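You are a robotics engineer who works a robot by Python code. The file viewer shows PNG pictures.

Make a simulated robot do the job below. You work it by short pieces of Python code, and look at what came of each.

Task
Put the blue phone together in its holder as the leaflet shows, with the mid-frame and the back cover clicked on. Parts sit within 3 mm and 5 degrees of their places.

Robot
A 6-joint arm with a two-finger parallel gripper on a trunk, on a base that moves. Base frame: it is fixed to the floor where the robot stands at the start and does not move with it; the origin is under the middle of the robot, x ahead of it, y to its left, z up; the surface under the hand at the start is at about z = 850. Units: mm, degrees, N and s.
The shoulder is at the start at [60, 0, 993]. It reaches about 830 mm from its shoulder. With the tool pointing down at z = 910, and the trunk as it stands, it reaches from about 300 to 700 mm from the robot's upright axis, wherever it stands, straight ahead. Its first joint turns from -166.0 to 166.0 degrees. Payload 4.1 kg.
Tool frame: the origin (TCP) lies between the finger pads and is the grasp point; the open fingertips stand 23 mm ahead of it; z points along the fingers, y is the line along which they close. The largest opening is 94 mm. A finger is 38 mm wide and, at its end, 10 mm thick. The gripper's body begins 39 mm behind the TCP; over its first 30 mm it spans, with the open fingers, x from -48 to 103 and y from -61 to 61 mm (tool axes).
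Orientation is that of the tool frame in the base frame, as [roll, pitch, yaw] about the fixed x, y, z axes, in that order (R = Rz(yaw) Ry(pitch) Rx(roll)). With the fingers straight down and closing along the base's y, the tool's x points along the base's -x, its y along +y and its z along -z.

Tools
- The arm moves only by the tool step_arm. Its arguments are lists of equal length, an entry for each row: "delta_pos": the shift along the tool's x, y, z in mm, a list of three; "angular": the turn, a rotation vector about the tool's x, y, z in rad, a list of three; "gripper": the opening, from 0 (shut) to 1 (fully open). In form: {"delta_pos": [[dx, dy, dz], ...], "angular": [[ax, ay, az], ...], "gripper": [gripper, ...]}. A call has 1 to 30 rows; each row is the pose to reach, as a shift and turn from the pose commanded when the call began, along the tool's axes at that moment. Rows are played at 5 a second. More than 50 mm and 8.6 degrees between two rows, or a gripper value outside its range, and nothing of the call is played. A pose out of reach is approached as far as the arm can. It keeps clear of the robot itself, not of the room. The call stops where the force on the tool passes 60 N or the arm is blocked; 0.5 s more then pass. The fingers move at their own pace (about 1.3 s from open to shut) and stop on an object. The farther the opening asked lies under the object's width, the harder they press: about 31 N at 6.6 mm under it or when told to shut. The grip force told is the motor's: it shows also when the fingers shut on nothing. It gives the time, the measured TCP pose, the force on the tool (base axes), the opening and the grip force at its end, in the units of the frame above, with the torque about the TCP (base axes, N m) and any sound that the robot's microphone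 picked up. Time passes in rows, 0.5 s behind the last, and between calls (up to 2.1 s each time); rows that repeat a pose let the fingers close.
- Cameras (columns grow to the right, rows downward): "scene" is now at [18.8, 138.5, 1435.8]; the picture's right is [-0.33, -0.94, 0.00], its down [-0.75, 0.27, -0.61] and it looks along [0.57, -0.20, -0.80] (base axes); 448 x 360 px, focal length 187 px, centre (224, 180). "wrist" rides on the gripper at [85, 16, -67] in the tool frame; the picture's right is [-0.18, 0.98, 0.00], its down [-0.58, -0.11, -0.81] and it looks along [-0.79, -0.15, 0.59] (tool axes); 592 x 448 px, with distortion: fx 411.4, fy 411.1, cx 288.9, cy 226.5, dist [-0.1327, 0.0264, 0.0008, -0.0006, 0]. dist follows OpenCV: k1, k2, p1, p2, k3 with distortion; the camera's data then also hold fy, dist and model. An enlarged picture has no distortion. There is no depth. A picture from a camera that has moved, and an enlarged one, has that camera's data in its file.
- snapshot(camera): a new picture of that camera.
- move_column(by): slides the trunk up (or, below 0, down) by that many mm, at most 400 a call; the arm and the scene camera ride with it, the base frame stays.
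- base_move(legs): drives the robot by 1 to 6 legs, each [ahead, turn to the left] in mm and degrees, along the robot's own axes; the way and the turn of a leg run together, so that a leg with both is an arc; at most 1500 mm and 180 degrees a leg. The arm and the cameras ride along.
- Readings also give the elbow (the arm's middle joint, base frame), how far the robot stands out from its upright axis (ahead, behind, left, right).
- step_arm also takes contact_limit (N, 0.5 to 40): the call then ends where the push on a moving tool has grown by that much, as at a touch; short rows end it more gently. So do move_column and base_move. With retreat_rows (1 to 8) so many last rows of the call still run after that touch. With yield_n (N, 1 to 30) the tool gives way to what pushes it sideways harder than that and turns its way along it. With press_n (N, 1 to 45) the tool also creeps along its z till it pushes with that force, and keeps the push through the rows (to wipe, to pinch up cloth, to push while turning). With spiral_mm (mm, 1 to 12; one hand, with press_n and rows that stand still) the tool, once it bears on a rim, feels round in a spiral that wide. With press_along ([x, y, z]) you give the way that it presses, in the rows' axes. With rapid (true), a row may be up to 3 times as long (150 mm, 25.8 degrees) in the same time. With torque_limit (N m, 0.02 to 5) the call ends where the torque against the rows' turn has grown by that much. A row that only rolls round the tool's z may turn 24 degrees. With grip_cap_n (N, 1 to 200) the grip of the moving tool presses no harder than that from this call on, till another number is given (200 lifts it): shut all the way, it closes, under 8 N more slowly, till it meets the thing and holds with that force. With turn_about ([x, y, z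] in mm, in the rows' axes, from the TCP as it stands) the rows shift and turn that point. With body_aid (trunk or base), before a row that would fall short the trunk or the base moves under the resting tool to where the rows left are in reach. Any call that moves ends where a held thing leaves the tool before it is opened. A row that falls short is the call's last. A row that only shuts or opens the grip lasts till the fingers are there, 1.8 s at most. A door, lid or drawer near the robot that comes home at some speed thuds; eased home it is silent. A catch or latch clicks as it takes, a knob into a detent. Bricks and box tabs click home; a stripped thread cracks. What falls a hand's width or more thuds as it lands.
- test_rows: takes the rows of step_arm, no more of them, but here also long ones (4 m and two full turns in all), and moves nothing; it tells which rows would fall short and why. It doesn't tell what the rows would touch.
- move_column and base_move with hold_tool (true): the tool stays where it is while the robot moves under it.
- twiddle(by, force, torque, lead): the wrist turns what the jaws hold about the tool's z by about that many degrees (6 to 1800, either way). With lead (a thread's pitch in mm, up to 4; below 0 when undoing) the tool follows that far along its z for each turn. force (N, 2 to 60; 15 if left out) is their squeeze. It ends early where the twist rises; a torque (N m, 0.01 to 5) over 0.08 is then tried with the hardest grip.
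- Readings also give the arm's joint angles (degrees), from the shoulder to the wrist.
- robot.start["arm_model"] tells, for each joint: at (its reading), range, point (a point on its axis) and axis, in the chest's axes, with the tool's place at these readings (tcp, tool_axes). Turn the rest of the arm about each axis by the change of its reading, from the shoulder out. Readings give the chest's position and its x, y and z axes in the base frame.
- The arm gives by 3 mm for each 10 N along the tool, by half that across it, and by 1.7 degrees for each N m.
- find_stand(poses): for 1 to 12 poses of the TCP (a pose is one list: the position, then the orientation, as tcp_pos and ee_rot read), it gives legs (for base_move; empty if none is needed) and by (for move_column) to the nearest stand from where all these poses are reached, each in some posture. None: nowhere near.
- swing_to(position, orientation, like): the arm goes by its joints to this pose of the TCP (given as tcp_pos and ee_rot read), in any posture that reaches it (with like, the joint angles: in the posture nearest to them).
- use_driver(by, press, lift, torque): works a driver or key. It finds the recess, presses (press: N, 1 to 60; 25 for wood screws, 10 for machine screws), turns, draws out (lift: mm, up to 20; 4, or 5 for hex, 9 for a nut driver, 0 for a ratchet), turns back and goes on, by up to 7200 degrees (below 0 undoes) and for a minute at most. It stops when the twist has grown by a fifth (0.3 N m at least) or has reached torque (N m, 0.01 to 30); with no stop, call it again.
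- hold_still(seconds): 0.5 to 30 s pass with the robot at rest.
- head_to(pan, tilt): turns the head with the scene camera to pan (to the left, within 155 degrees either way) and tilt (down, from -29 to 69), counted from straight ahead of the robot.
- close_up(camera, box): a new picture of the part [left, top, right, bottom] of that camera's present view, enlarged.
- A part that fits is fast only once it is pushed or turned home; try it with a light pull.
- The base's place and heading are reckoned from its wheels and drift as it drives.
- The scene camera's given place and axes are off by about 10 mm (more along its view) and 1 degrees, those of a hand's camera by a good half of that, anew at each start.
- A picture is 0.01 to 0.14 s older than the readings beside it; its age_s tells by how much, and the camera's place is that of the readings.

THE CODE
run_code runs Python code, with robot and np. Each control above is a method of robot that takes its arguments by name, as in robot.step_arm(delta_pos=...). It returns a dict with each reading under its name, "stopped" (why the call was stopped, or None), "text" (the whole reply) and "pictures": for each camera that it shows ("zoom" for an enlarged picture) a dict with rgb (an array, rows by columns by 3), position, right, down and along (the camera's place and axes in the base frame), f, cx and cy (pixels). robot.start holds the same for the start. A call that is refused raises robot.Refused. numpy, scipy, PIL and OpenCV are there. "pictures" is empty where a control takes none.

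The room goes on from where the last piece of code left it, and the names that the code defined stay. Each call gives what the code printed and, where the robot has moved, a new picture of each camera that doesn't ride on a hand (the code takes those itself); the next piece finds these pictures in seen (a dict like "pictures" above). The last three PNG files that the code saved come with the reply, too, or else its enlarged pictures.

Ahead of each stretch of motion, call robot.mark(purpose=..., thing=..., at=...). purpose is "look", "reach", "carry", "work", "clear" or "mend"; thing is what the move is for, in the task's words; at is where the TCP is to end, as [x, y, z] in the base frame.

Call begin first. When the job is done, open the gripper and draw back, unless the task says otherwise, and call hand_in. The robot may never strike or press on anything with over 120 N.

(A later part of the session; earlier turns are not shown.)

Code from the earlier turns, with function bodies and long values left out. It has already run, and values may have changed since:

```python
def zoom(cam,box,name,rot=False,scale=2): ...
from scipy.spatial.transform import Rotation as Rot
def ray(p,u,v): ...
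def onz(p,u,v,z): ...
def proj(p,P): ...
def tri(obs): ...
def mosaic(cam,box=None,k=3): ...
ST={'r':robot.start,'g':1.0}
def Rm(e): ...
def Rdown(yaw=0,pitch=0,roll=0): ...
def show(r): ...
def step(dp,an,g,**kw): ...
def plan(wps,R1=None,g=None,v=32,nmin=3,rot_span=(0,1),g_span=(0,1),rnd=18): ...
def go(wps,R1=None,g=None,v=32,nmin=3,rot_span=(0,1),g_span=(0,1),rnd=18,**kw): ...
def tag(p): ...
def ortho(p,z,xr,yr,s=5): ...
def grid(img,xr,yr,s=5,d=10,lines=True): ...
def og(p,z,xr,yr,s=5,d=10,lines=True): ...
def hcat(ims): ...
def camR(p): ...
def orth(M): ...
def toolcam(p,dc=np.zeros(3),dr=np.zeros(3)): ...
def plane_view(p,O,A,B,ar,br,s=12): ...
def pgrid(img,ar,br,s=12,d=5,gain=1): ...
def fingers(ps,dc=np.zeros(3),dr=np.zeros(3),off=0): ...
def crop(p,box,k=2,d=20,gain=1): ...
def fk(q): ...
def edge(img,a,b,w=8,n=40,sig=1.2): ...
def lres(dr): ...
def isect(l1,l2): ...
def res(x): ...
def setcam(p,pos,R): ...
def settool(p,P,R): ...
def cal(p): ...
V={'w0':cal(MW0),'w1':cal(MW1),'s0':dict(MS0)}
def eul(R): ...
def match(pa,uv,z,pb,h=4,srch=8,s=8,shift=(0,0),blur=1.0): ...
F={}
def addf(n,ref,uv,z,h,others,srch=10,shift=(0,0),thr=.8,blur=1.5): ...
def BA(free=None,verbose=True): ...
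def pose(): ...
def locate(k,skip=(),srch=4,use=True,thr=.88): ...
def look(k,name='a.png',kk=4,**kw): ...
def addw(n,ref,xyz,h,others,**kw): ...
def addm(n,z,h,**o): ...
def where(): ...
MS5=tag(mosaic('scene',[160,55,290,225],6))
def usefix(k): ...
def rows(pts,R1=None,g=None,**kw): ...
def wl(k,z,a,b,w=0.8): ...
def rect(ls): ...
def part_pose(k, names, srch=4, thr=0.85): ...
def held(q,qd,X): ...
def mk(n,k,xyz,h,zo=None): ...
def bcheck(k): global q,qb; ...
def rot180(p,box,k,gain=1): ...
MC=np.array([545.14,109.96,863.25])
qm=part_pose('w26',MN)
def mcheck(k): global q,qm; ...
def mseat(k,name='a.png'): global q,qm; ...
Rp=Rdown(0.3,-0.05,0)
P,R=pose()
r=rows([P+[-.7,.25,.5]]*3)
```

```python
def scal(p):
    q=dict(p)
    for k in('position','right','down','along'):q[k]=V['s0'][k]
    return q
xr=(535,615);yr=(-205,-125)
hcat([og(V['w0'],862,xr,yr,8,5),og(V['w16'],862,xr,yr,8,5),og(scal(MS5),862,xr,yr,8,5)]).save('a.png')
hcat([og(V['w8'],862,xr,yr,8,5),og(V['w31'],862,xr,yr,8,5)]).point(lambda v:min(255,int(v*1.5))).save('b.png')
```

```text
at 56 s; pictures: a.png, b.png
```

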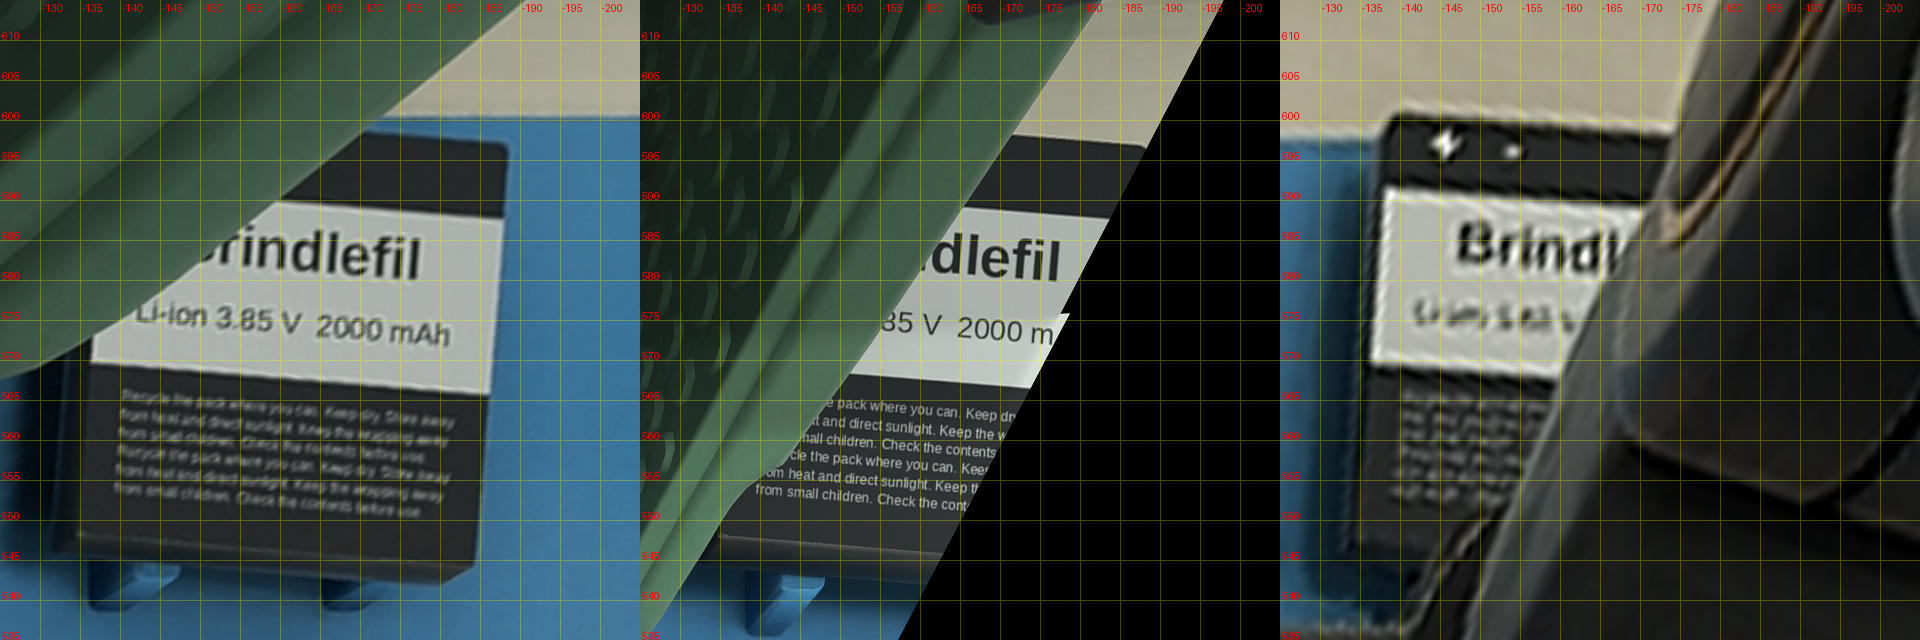

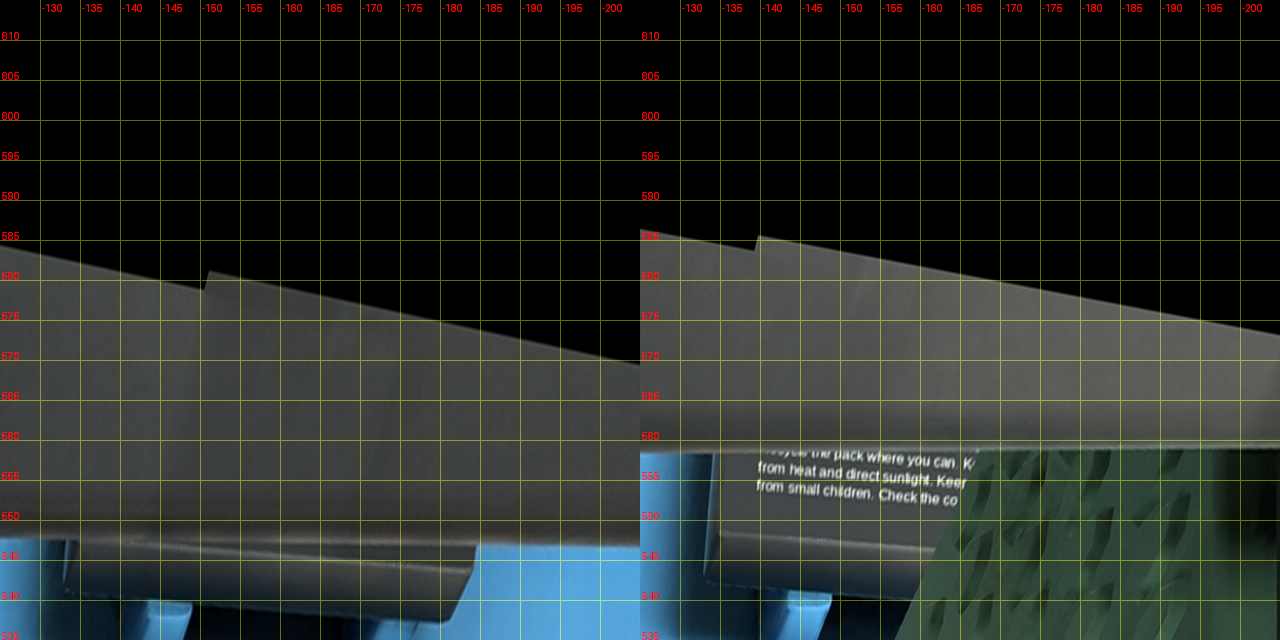

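```python
robot.mark(purpose='clear',thing='mid-frame',at=[382,-104.2,898])
r=step([[0,0,0]],[[0,0,0]],[68/94])
Tbat=np.array([569.5,-161.3,882.8])
robot.mark(purpose='reach',thing='battery',at=[float(x) for x in Tbat])
P,R=where()
r=go([[P[0],P[1],922],[460,-118,926],[Tbat[0],Tbat[1],915],Tbat+[0,0,4.5]],Rdown(-4.5),g=60/94,g_span=(.08,1),rnd=20,rot_span=(.1,.85))
q=look('w36',skip=('g','e','h','k'))
og(q,861.8,(535,615),(-205,-125),12,5).point(lambda v:min(255,int(v*1.3))).save('b.png')
```

```text
{'t': 57.0, 'tcp_pos': [380.2, -104.9, 899.6], 'ee_rot': [-179.9, 0.3, -179.9], 'contact_force': [0.7, 0.2, -0.7], 'torque': [-0.02, -0.01, 0.02], 'grip_width': 67.8, 'grip_force': 0.1, 'stopped': None}
   ['mean force: [-0.07, -0.31, -1.48]', "joints allow a turn about the tool's z of: [190.0, -150.0]"]
  at [ 380.37 -103.81  899.13] [-0.06 -0.34  0.24]
{'t': 59.7, 'tcp_pos': [566.9, -162.3, 887.0], 'ee_rot': [-179.9, -0.1, 175.6], 'contact_force': [-0.1, -0.3, -0.5], 'torque': [-0.02, -0.03, 0.02], 'grip_width': 59.9, 'grip_force': 0.1, 'stopped': None}
   ["joints allow a turn about the tool's z of: [180.0, -160.0]"]
read [ 568.06 -161.77  886.02] [-0.06  0.06 -4.35]
no features
at 60 s; pictures: scene, a.png, b.png
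```

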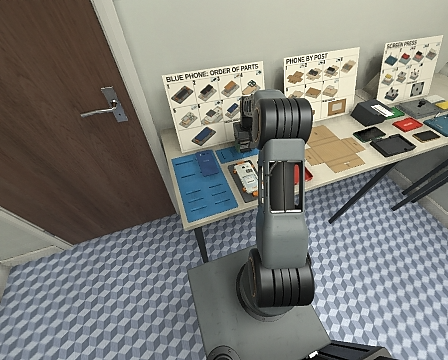

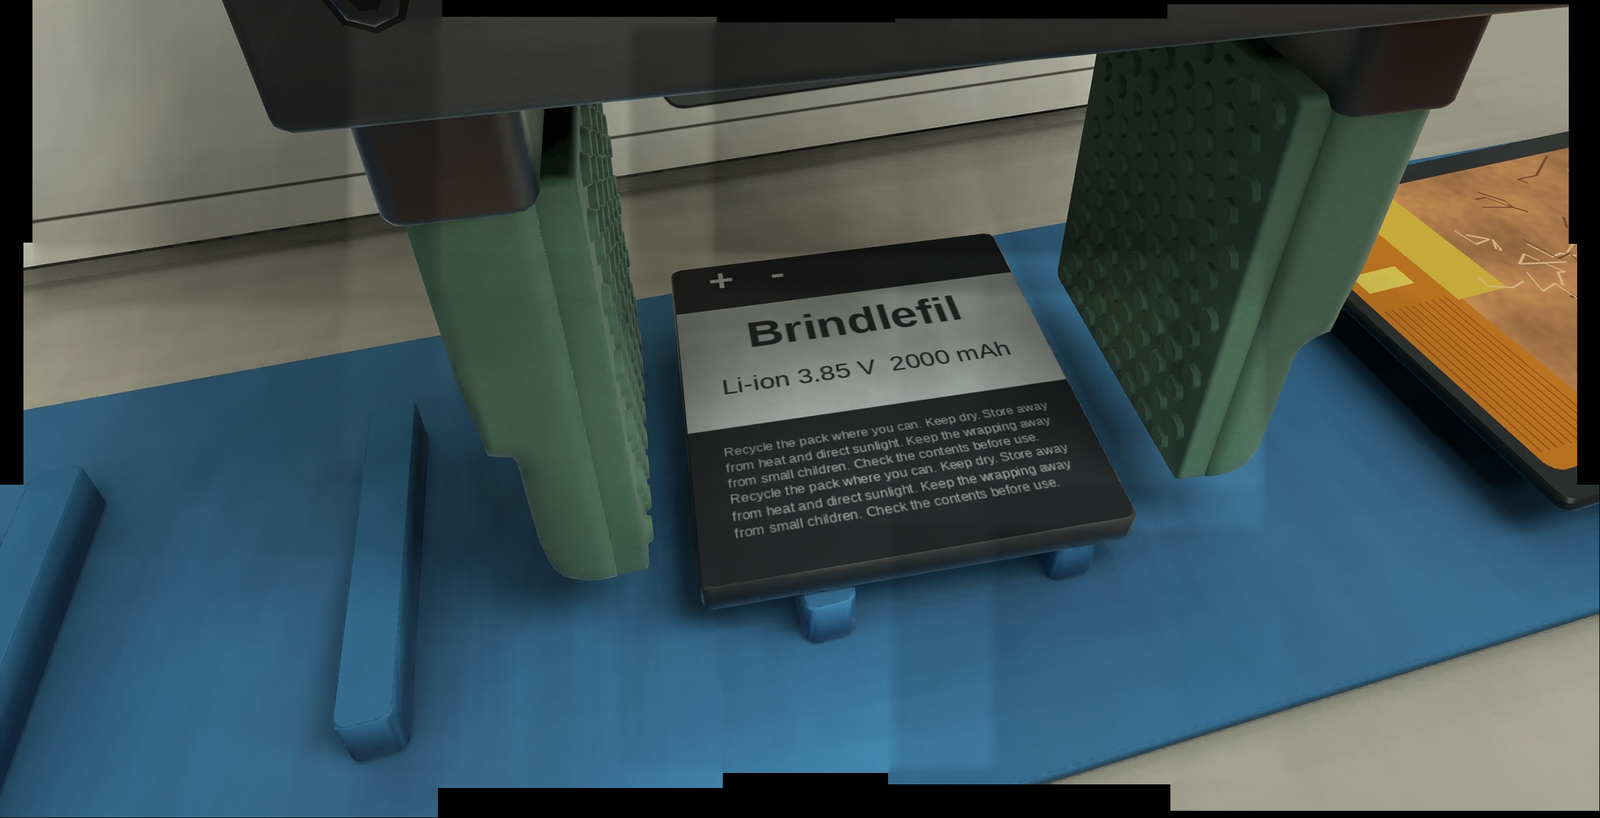

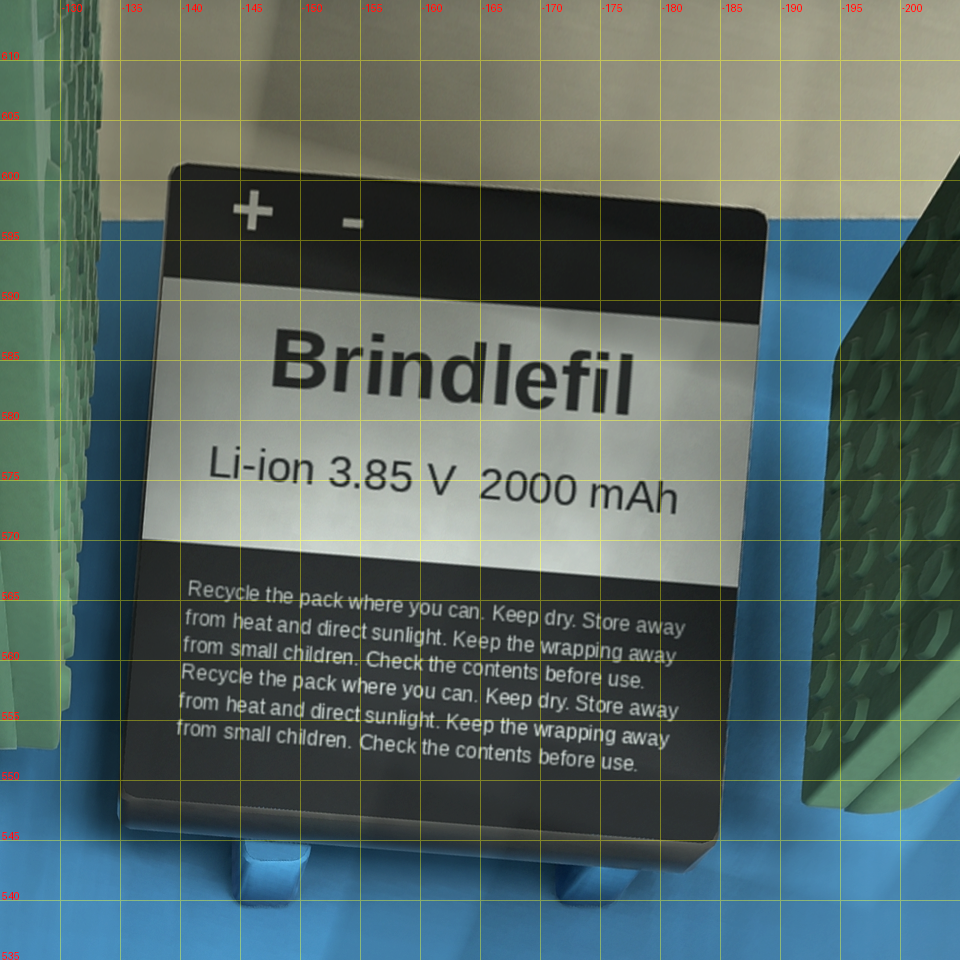

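```python
z=861.8
c=rect([wl('w36',z,(572,-137.0),(590,-138.45),.5),wl('w36',z,(568,-186.65),(586,-188.1),.5),wl('w36',z,(601.2,-143),(597.8,-186),.5),wl('w36',z,(548.5,-139),(545.1,-181),.5)])
BC=np.r_[c.mean(0),z]
for n,xy,h in [('t1',(597.4,-146),2.4),('t2',(596.4,-154.4),2),('t3',(585,-150),3.3),('t4',(583,-175.5),3.3),('t5',(576,-145.5),3),('t6',(573.7,-178),3),('t7',(556,-143),3.5),('t8',(553.5,-177),3.5)]:
    mk(n,'w36',(*xy,z),h)
TN=[n for n in F if n[0]=='t']
P,R=pose()
r=rows([P+[0,.1,-2.2],P+[0,.15,-3.6]],g=56/94)
q=look('w37')
```

```text
line [ 572.   -136.95] [ 590.   -138.44] ang -4.71 n 40
  line [ 568.  -186.6] [ 586.01 -188.01] ang -4.49 n 34
  line [ 601.24 -143.  ] [ 597.79 -186.  ] ang -4.58 n 40
  line [ 548.37 -138.99] [ 544.98 -180.99] ang -4.61 n 40
centre [ 573.11 -162.03] width 49.68725818251949 49.89823901483067 len 53.01463904760424 53.044631565192695
{'t': 60.7, 'tcp_pos': [568.1, -162.2, 884.2], 'ee_rot': [-179.9, -0.1, 175.6], 'contact_force': [1.0, -0.1, 0.5], 'torque': [0.05, 0.04, 0.02], 'grip_width': 55.3, 'grip_force': 0.1, 'stopped': None}
   ["joints allow a turn about the tool's z of: [180.0, -160.0]"]
read [ 567.61 -160.51  882.54] [-0.05  0.12 -4.32]
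w37 tool [ 569.5  -161.04  882.54] corr [ 1.89 -0.53  0.01  0.   -0.   -0.01] eul [-0.05  0.11 -4.33] {'t1': 0.02, 't2': 0.02, 't3': 0.02, 't4': 0.03, 't5': 0.0, 't6': 0.02, 't7': 0.01, 't8': 0.03}
at 61 s; pictures: scene, a.png
```

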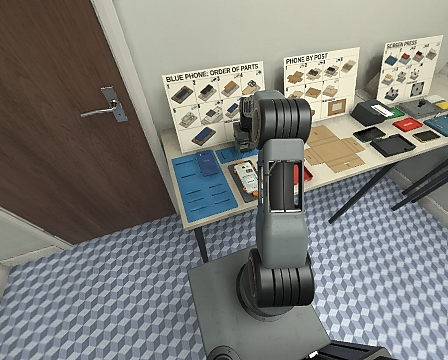

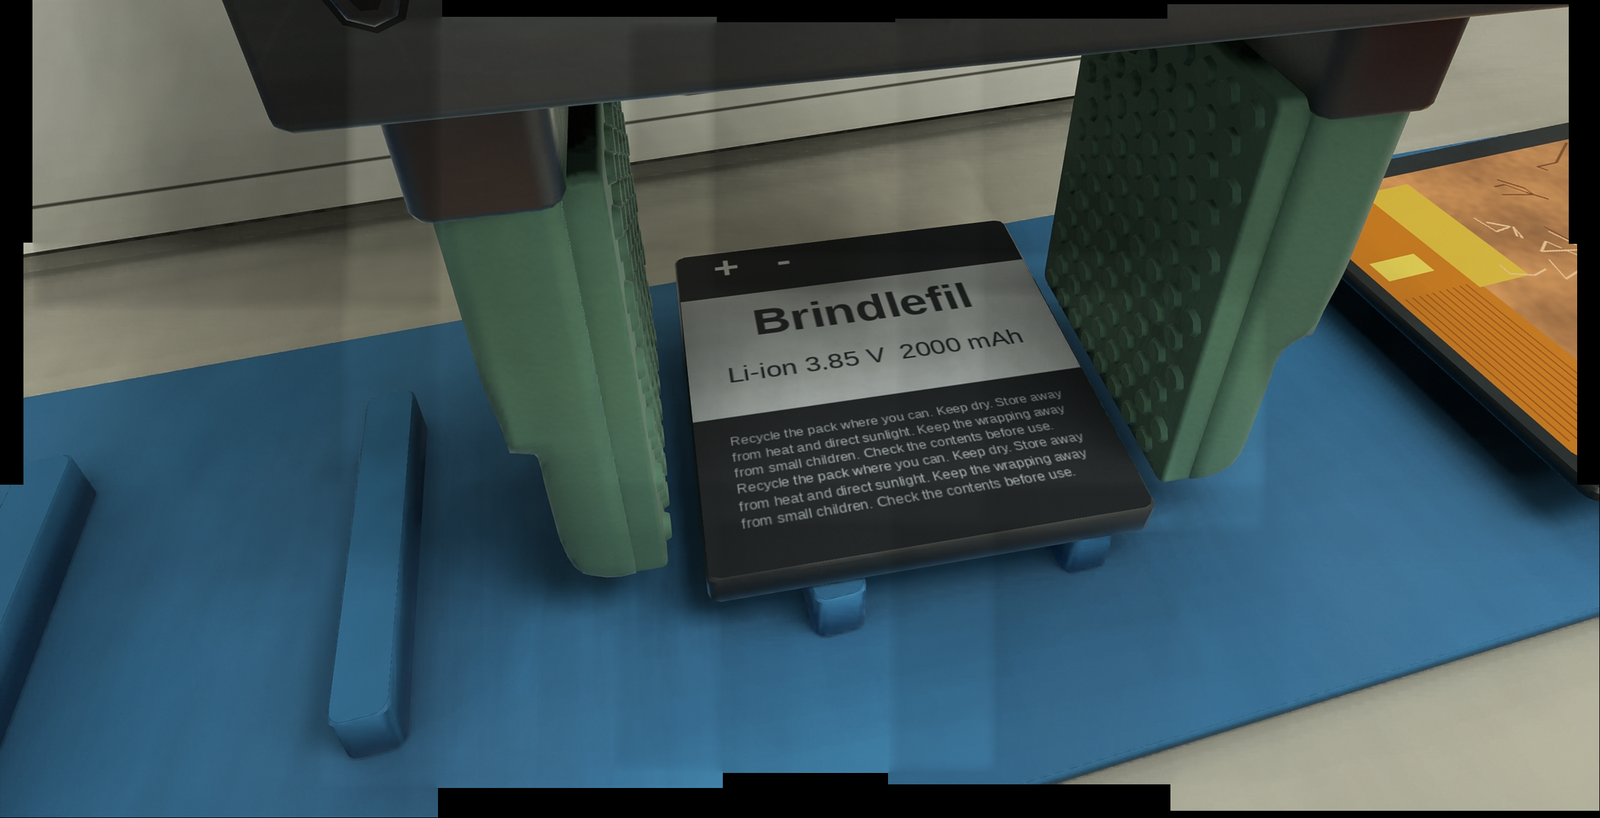

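```python
r=step([[0,0,0]],[[0,0,0]],[42/94],grip_cap_n=14)
assert 47<r['grip_width']<51.5
q=look('w38',skip=('t',),use=False,name='c0.png')
ST['guess']=(V['w37']['Pt'],V['w37']['Rt']);qt=part_pose('w38',TN);GT=ST['guess'];bc=(BC-qt['Pt'])@qt['Rt'];print(bc)
assert abs(bc[0]+3.7)<1.5 and abs(bc[2]-20.7)<1.2
for n in TN:F[n]['gone']=True
Rt=Rot.from_euler('z',4.6,degrees=True).as_matrix()@qt['Rt']
Tt=np.array([386.6,-104.45,877.9])-Rt@bc;print(Tt,eul(Rt))
ST['fix']=(ST['r'],np.array([569,-161.4,882.5]),V['w37']['Rt'])
robot.mark(purpose='carry',thing='battery',at=[float(x) for x in Tt])
r=go([[569,-161.4,920],[465,-118,928],[Tt[0],Tt[1],922],Tt+[0,0,5]],Rt,rnd=18,rot_span=(.1,.85))
def tcheck(k):
    global q,qm,qt
    q=look(k,skip=('g','e','h','k'))
    ST['guess']=(q['Pt']-[409.3,-104.4,875.5]+MC,q['Rt']);qm=part_pose(k,['m1','m2','m3','m4','m5','m6','m7','m9'])
    ST['guess']=GT;qt=part_pose(k,TN)
    print('battery top centre rel. bay top',held(qm,qt,BC)-[522.59,109.89,863.25],eul(qm['Rt']@qt['Rt'].T@Rdown(-4.6-.07)),'tips',qm['Pt'][2]-23-863.25)
tcheck('w39')
```

```text
{'t': 61.7, 'tcp_pos': [568.1, -162.2, 884.1], 'ee_rot': [-179.9, -0.1, 175.6], 'contact_force': [0.7, 0.5, -0.2], 'torque': [-0.03, -0.02, -0.01], 'grip_width': 49.6, 'grip_force': 11.7, 'stopped': None}
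   ['mean force: [0.11, 0.38, 0.32]', "joints allow a turn about the tool's z of: [180.0, -160.0]"]
read [ 567.63 -160.45  882.47] [-0.09  0.1  -4.31]
no features
tool rel. part [ 569.52 -161.75  882.36] [-0.13  0.02 -4.61] {'t1': 0.1, 't2': 0.1, 't3': 0.0, 't4': 0.2, 't5': 0.1, 't6': 0.1, 't7': 0.1, 't8': 0.0}
[-3.61  0.06 20.56]
[ 383.   -104.46  898.46] [-0.13  0.02 -0.01]
{'t': 64.5, 'tcp_pos': [384.9, -105.3, 905.9], 'ee_rot': [-180.0, -0.3, 179.6], 'contact_force': [0.0, -0.3, 0.4], 'torque': [0.03, 0.0, 0.01], 'grip_width': 49.6, 'grip_force': 12.1, 'stopped': None}
   ["joints allow a turn about the tool's z of: [190.0, -150.0]"]
read [ 384.06 -103.61  904.94] [-0.08  0.33 -0.22]
w39 tool [ 384.62 -104.28  904.96] corr [ 0.56 -0.67  0.02 -0.01 -0.01 -0.05] eul [-0.08  0.32 -0.27] {'cd1': 0.06, 'cd2': 0.05}
tool rel. part [521.55 110.51 891.88] [-0.05  0.34 -0.23] {'m1': 0.0, 'm2': 0.0}
tool rel. part [ 569.52 -161.73  882.37] [-0.16 -0.   -4.61] {'t1': 0.0, 't2': 0.1, 't3': 0.2, 't4': 0.3, 't5': 0.2, 't6': 0.1, 't7': 0.1, 't8': 0.1}
battery top centre rel. bay top [2.45 0.65 8.04] [ 0.11  0.34 -0.3 ] tips 5.6329475695554265
at 65 s; pictures: scene, c0.png, a.png
```

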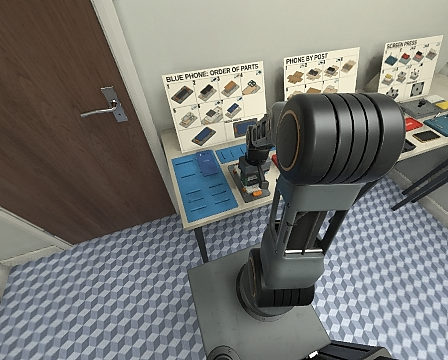

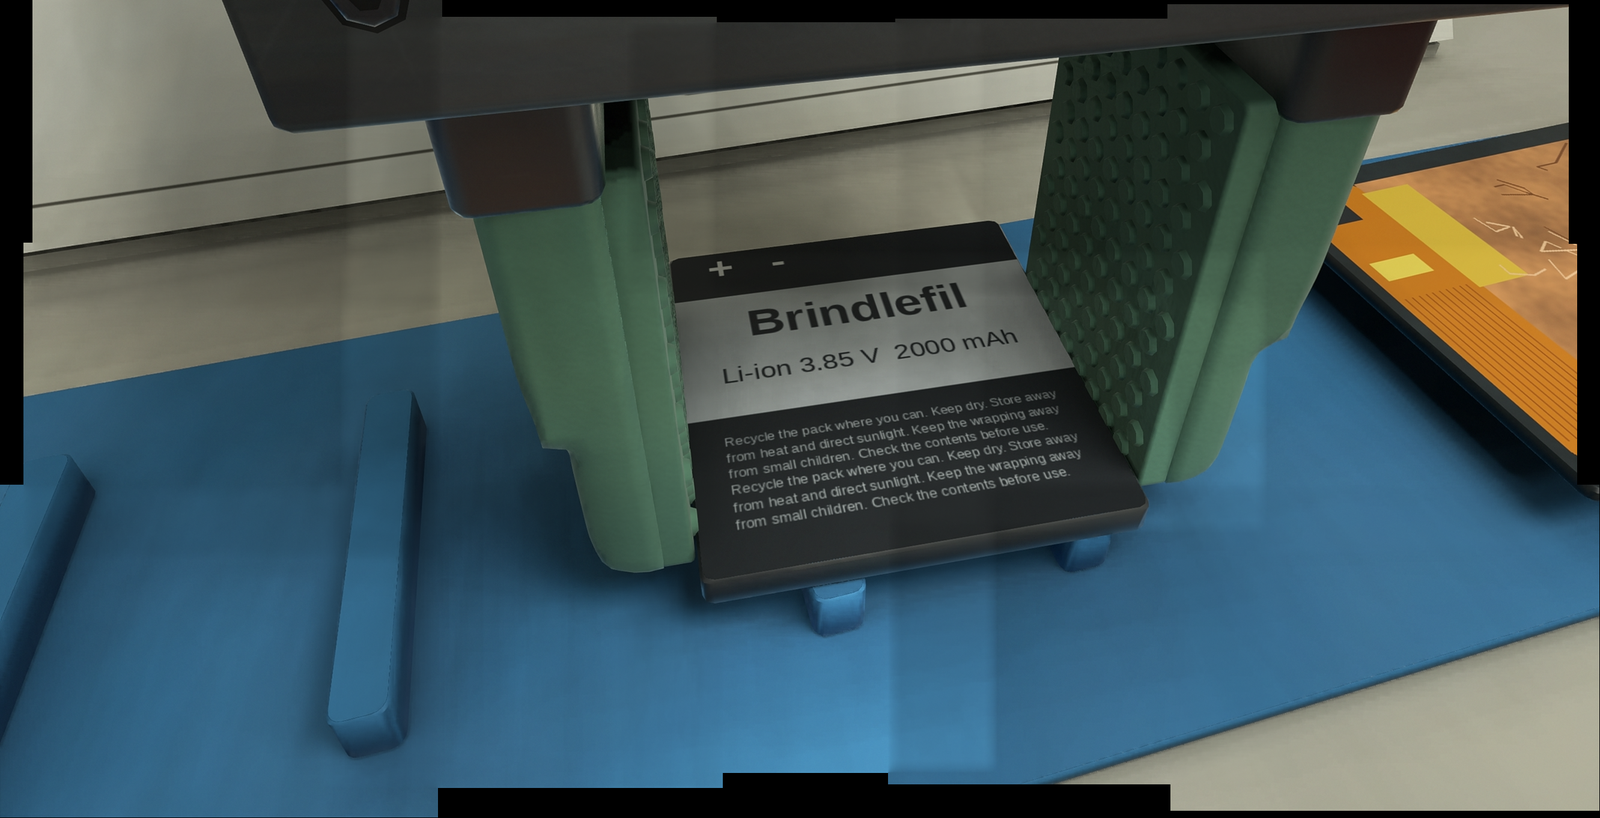

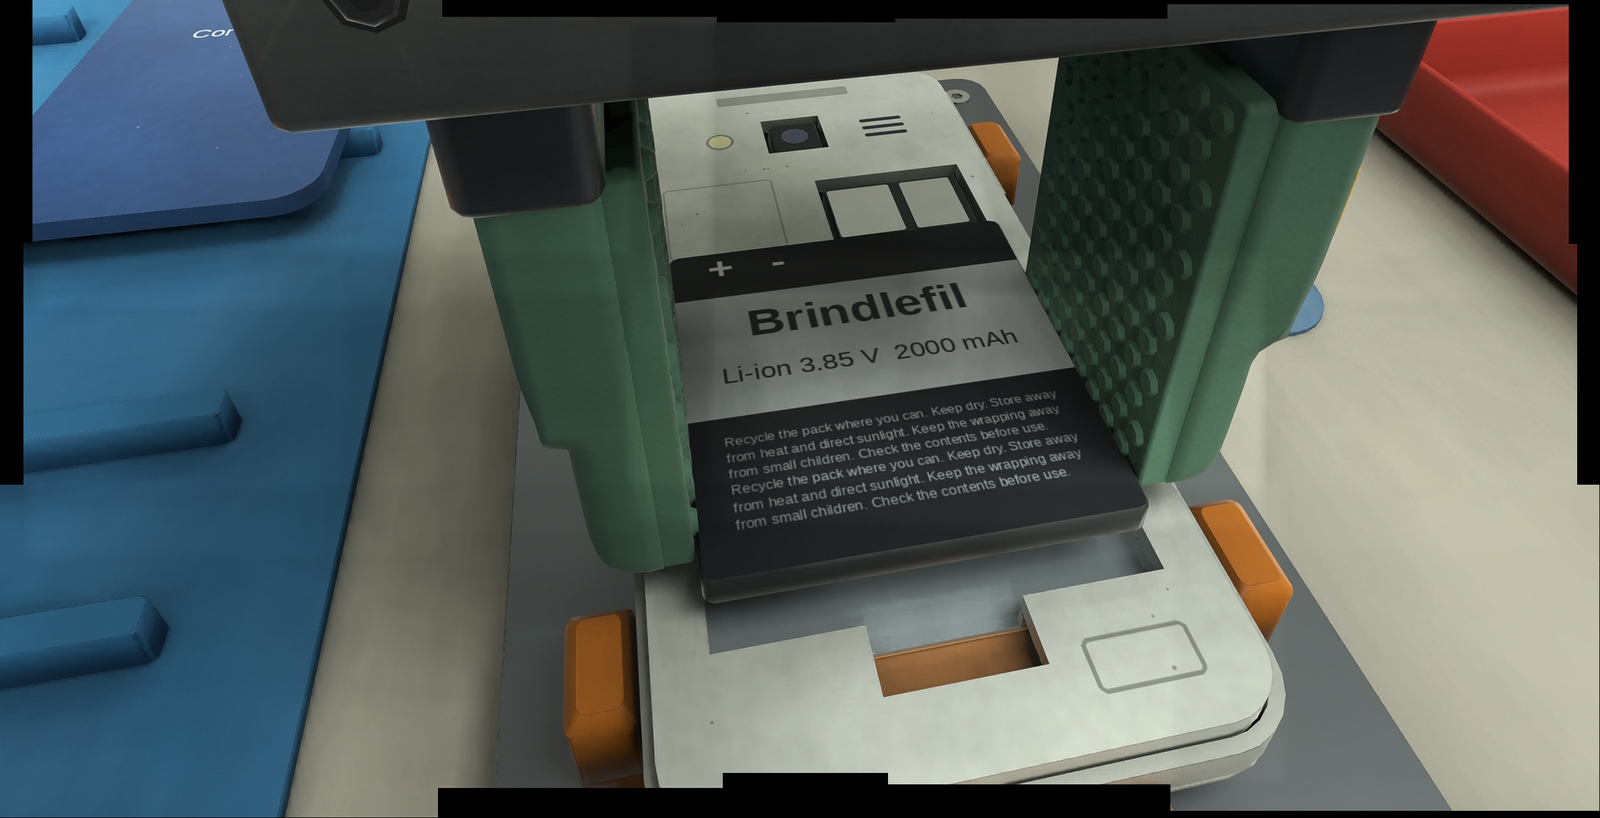

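```python
for n,xy,h in [('m15',(488,95.8),1.8),('m16',(483.9,86.5),2.6),('m17',(488.5,86.3),2.2),('m18',(483.7,95.8),1.8)]:
    mk(n,'w23',(*xy,863.25),h);F[n]['gone']=True
MT=['m1','m2','m3','m4','m5','m9','m15','m16','m17','m18']
def trel(k):
    global q,qm,qt
    q=V[k]
    ST['guess']=(q['Pt']-[409.3,-104.4,875.5]+MC,q['Rt']);qm=part_pose(k,MT,srch=2.5)
    ST['guess']=GT;qt=part_pose(k,TN)
    print('battery top centre rel. bay top',held(qm,qt,BC)-[522.59,109.89,863.25],eul(qm['Rt']@qt['Rt'].T@Rdown(-4.6-.07)),'tips',qm['Pt'][2]-23-863.25)
trel('w39')
```

```text
tool rel. part [521.33 110.44 891.65] [-0.01  0.1  -0.18] {'m1': 0.1, 'm2': 0.1, 'm15': 0.0, 'm18': 0.0}
tool rel. part [ 569.52 -161.73  882.37] [-0.16 -0.   -4.61] {'t1': 0.0, 't2': 0.1, 't3': 0.2, 't4': 0.3, 't5': 0.2, 't6': 0.1, 't7': 0.1, 't8': 0.1}
battery top centre rel. bay top [2.31 0.59 7.82] [ 0.15  0.1  -0.24] tips 5.397798001417414
at 65 s; pictures: none, as the robot has not moved
```

```python
P,R=pose()
r=rows([P+[-1.4,-.3,-1.2],P+[-2.1,-.45,-2.4],P+[-2.1,-.45,-3.0]],contact_limit=3)
q=look('w40',skip=('g','e','h','k'));trel('w40')
```

```text
{'t': 65.3, 'tcp_pos': [381.7, -105.1, 902.8], 'ee_rot': [-180.0, -0.3, 179.6], 'contact_force': [-0.2, 0.1, 0.0], 'torque': [-0.01, -0.02, -0.04], 'grip_width': 49.6, 'grip_force': 11.6, 'stopped': None}
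   ["joints allow a turn about the tool's z of: [190.0, -150.0]"]
read [ 384.05 -105.12  902.69] [ 0.02  0.14 -0.3 ]
no features
tool rel. part [519.05 109.57 888.54] [-0.08  0.2  -0.26] {'m15': 0.1, 'm17': 0.0, 'm18': 0.1}
tool rel. part [ 569.51 -161.73  882.37] [-0.16 -0.01 -4.61] {'t1': 0.0, 't2': 0.1, 't3': 0.2, 't4': 0.3, 't5': 0.1, 't6': 0.1, 't7': 0.1, 't8': 0.2}
battery top centre rel. bay top [-0.   -0.31  4.71] [ 0.08  0.21 -0.33] tips 2.2938800425308727
at 65 s; pictures: scene, a.png
```

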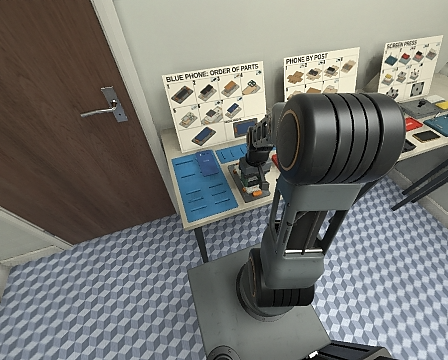

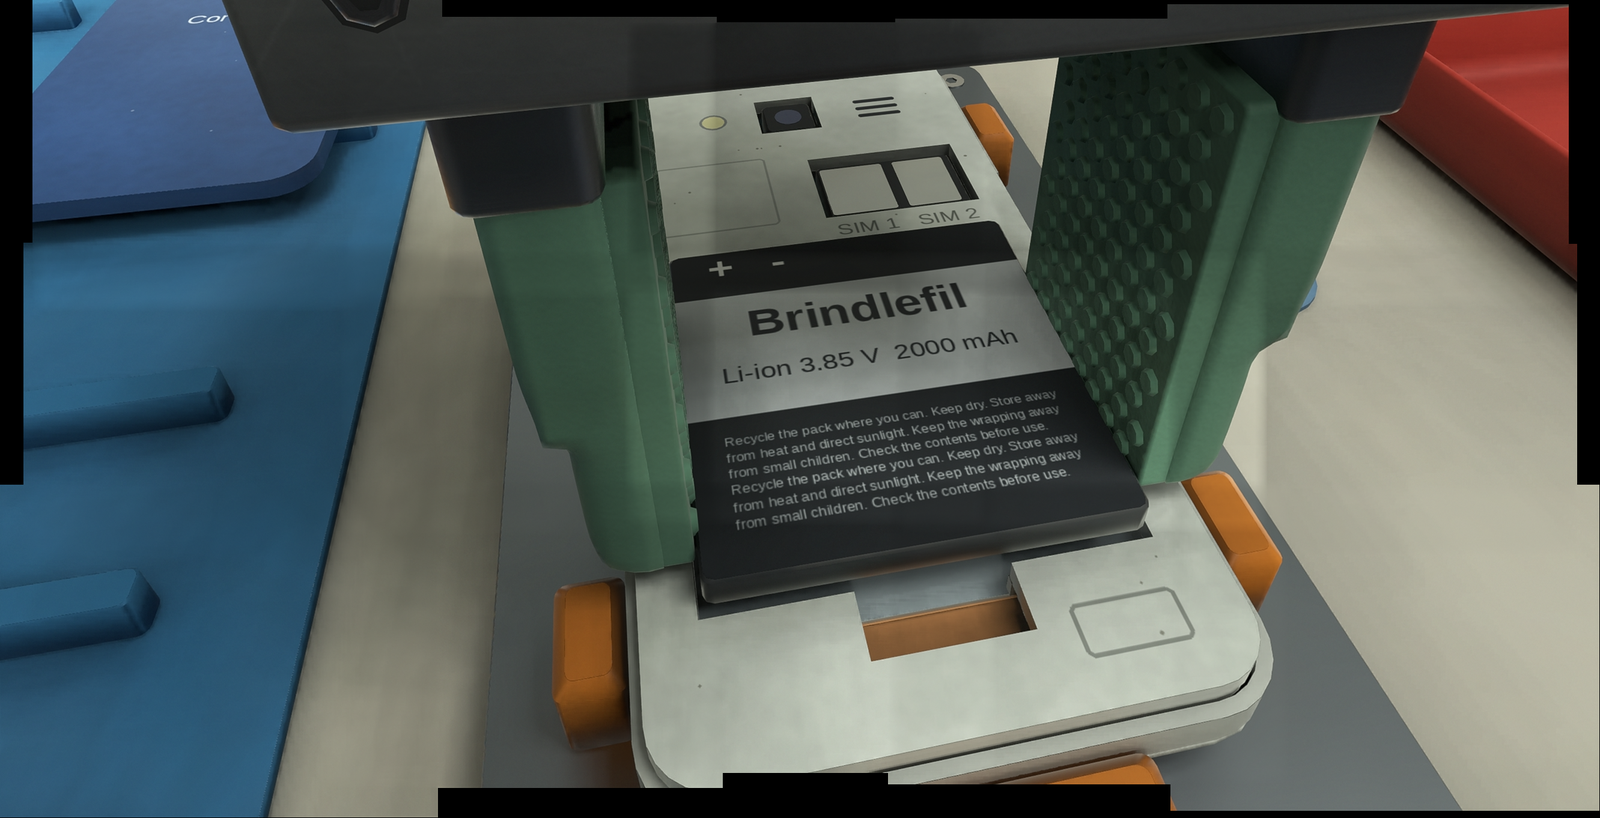

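```python
def trel(k,guess):
    global q,qm,qt
    q=V[k]
    ST['guess']=guess;qm=part_pose(k,MT,srch=3.5)
    ST['guess']=GT;qt=part_pose(k,TN,srch=5)
    print('battery top centre rel. bay top',held(qm,qt,BC)-[522.59,109.89,863.25],eul(qm['Rt']@qt['Rt'].T@Rdown(-4.6-.07)),'tips',qm['Pt'][2]-23-863.25)
    return held(qm,qt,BC)-[522.59,109.89,863.25]
d=trel('w40',(qm['Pt'],qm['Rt']))
if abs(d[0]+.1)<.5 and abs(d[1])<.6:
    P,R=pose()
    r=rows([P+[-.05,.1,-.9],P+[-.1,.15,-1.6],P+[-.1,.15,-2.1]],contact_limit=3)
    q=look('w41',skip=('g','e','h','k'),srch=6);trel('w41',(qm['Pt']-[0,0,2],qm['Rt']))
```

```text
tool rel. part [518.87 109.69 888.9 ] [-0.01  0.17 -0.22] {'m1': 0.0, 'm2': 0.0, 'm15': 0.1, 'm17': 0.0, 'm18': 0.1}
tool rel. part [ 569.51 -161.73  882.37] [-0.16 -0.01 -4.61] {'t1': 0.0, 't2': 0.1, 't3': 0.2, 't4': 0.3, 't5': 0.1, 't6': 0.1, 't7': 0.1, 't8': 0.2}
battery top centre rel. bay top [-0.17 -0.16  5.07] [ 0.15  0.18 -0.29] tips 2.6484021066899004
{'t': 66.2, 'tcp_pos': [381.6, -104.5, 899.3], 'ee_rot': [-179.9, -0.3, 179.6], 'contact_force': [-0.3, -0.8, -0.6], 'torque': [-0.01, 0.01, 0.03], 'grip_width': 49.6, 'grip_force': 11.5, 'stopped': None}
   ["joints allow a turn about the tool's z of: [190.0, -150.0]"]
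read [ 382.48 -103.26  899.09] [-0.11  0.37 -0.29]
w41 tool [ 382.61 -103.49  899.27] corr [ 0.13 -0.22  0.19  0.01 -0.01 -0.01] eul [-0.1   0.36 -0.3 ] {'cd1': 0.03, 'cd2': 0.03}
tool rel. part [518.47 110.6  886.69] [-0.04  0.21 -0.13] {'m1': 0.1, 'm2': 0.2, 'm3': 0.3, 'm4': 0.2, 'm5': 0.5, 'm15': 0.1, 'm17': 0.5, 'm18': 0.2}
tool rel. part [ 569.51 -161.72  882.37] [-0.16 -0.02 -4.61] {'t1': 0.0, 't2': 0.1, 't3': 0.2, 't4': 0.3, 't5': 0.1, 't6': 0.1, 't7': 0.2, 't8': 0.2}
battery top centre rel. bay top [-0.59  0.73  2.85] [ 0.12  0.23 -0.2 ] tips 0.43529545017634064
at 66 s; pictures: scene, a.png
```

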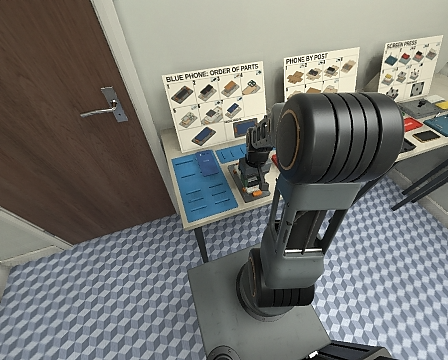

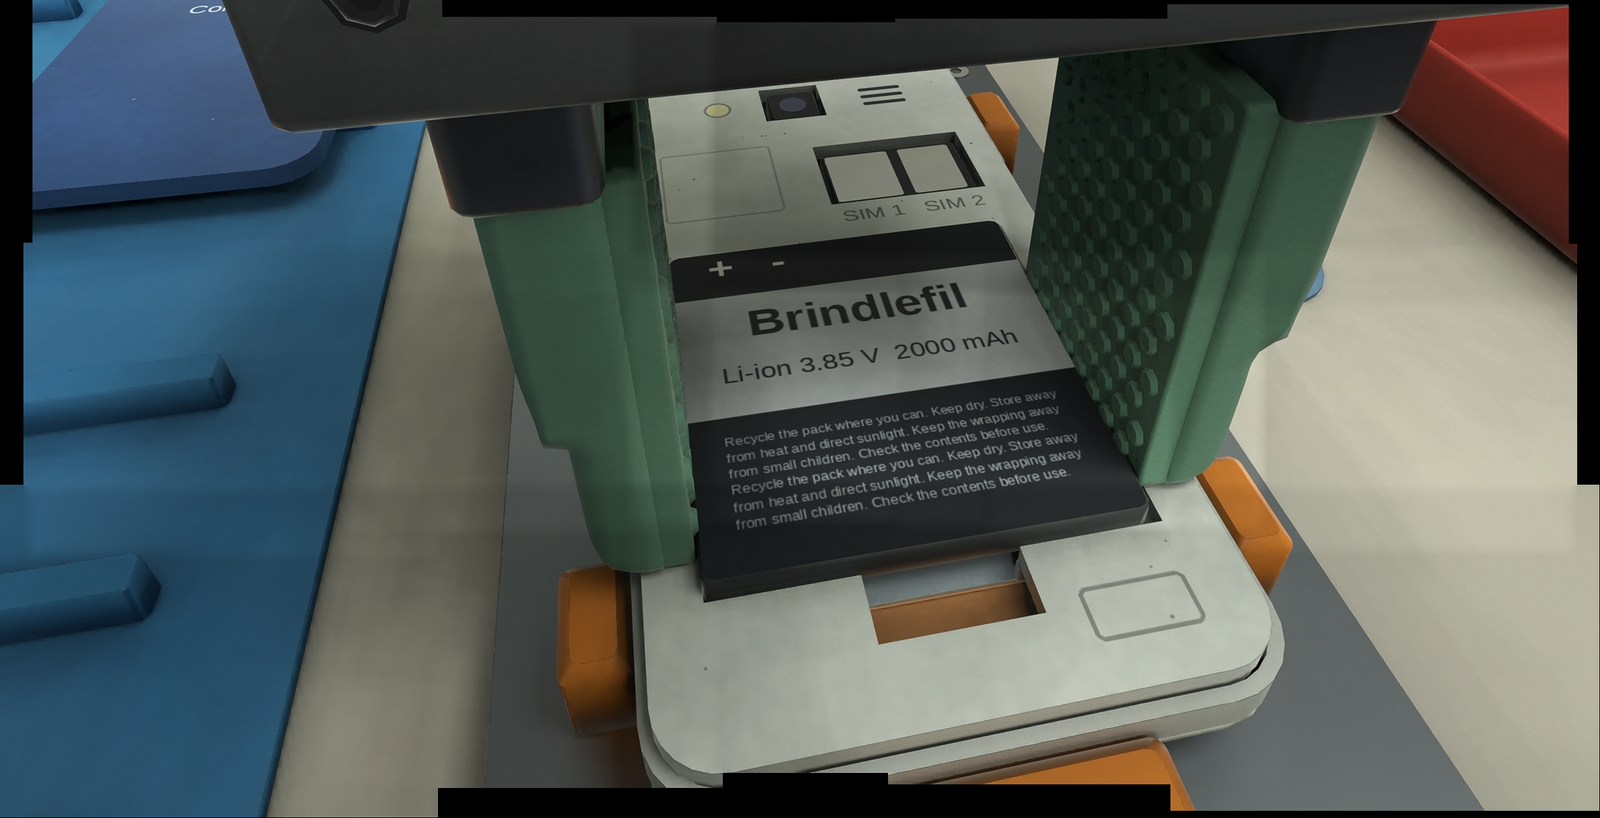

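```python
robot.mark(purpose='clear',thing='battery',at=[382.6,-103.5,899.3])
r=step([[0,0,0]],[[0,0,0]],[60/94])
q=look('w42',skip=('g','e','h','k'),srch=6)
GT=(qt['Pt']+[0,0,3.3],qt['Rt']);trel('w42',(qm['Pt'],qm['Rt']))
hcat([og(V['w0'],861.63,(465,625),(-25,70),6,5),og(V['w1'],861.63,(465,625),(-25,70),6,5),og(V['w31'],861.63,(465,625),(-25,70),6,5)]).point(lambda v:min(255,int(v*1.4))).save('b.png')
```

```text
{'t': 67.0, 'tcp_pos': [381.6, -104.4, 899.2], 'ee_rot': [-179.9, -0.3, 179.7], 'contact_force': [0.3, 0.2, 0.2], 'torque': [0.01, -0.04, 0.02], 'grip_width': 59.8, 'grip_force': 0.0, 'stopped': None}
   ['mean force: [-0.08, -0.09, -0.13]', "joints allow a turn about the tool's z of: [190.0, -150.0]"]
read [ 382.58 -103.25  899.07] [-0.1   0.38 -0.29]
w42 tool [ 382.64 -103.45  899.18] corr [ 0.06 -0.2   0.11  0.01 -0.01 -0.01] eul [-0.09  0.37 -0.3 ] {'cd1': 0.02, 'cd2': 0.02}
tool rel. part [518.55 110.66 886.65] [-0.04  0.25 -0.16] {'m1': 0.1, 'm2': 0.2, 'm3': 0.2, 'm4': 0.2, 'm5': 0.6, 'm9': 0.0, 'm15': 0.2, 'm16': 0.1, 'm17': 0.3, 'm18': 0.0}
tool rel. part [ 569.62 -161.62  885.81] [-0.09  0.24 -4.62] {'t1': 0.1, 't2': 0.1, 't3': 0.1, 't4': 0.1, 't5': 0.2, 't6': 0.1, 't7': 0.1, 't8': 0.0}
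battery top centre rel. bay top [-0.54  0.65 -0.61] [ 0.04  0.01 -0.21] tips 0.40202716493411117
at 67 s; pictures: scene, a.png, b.png
```

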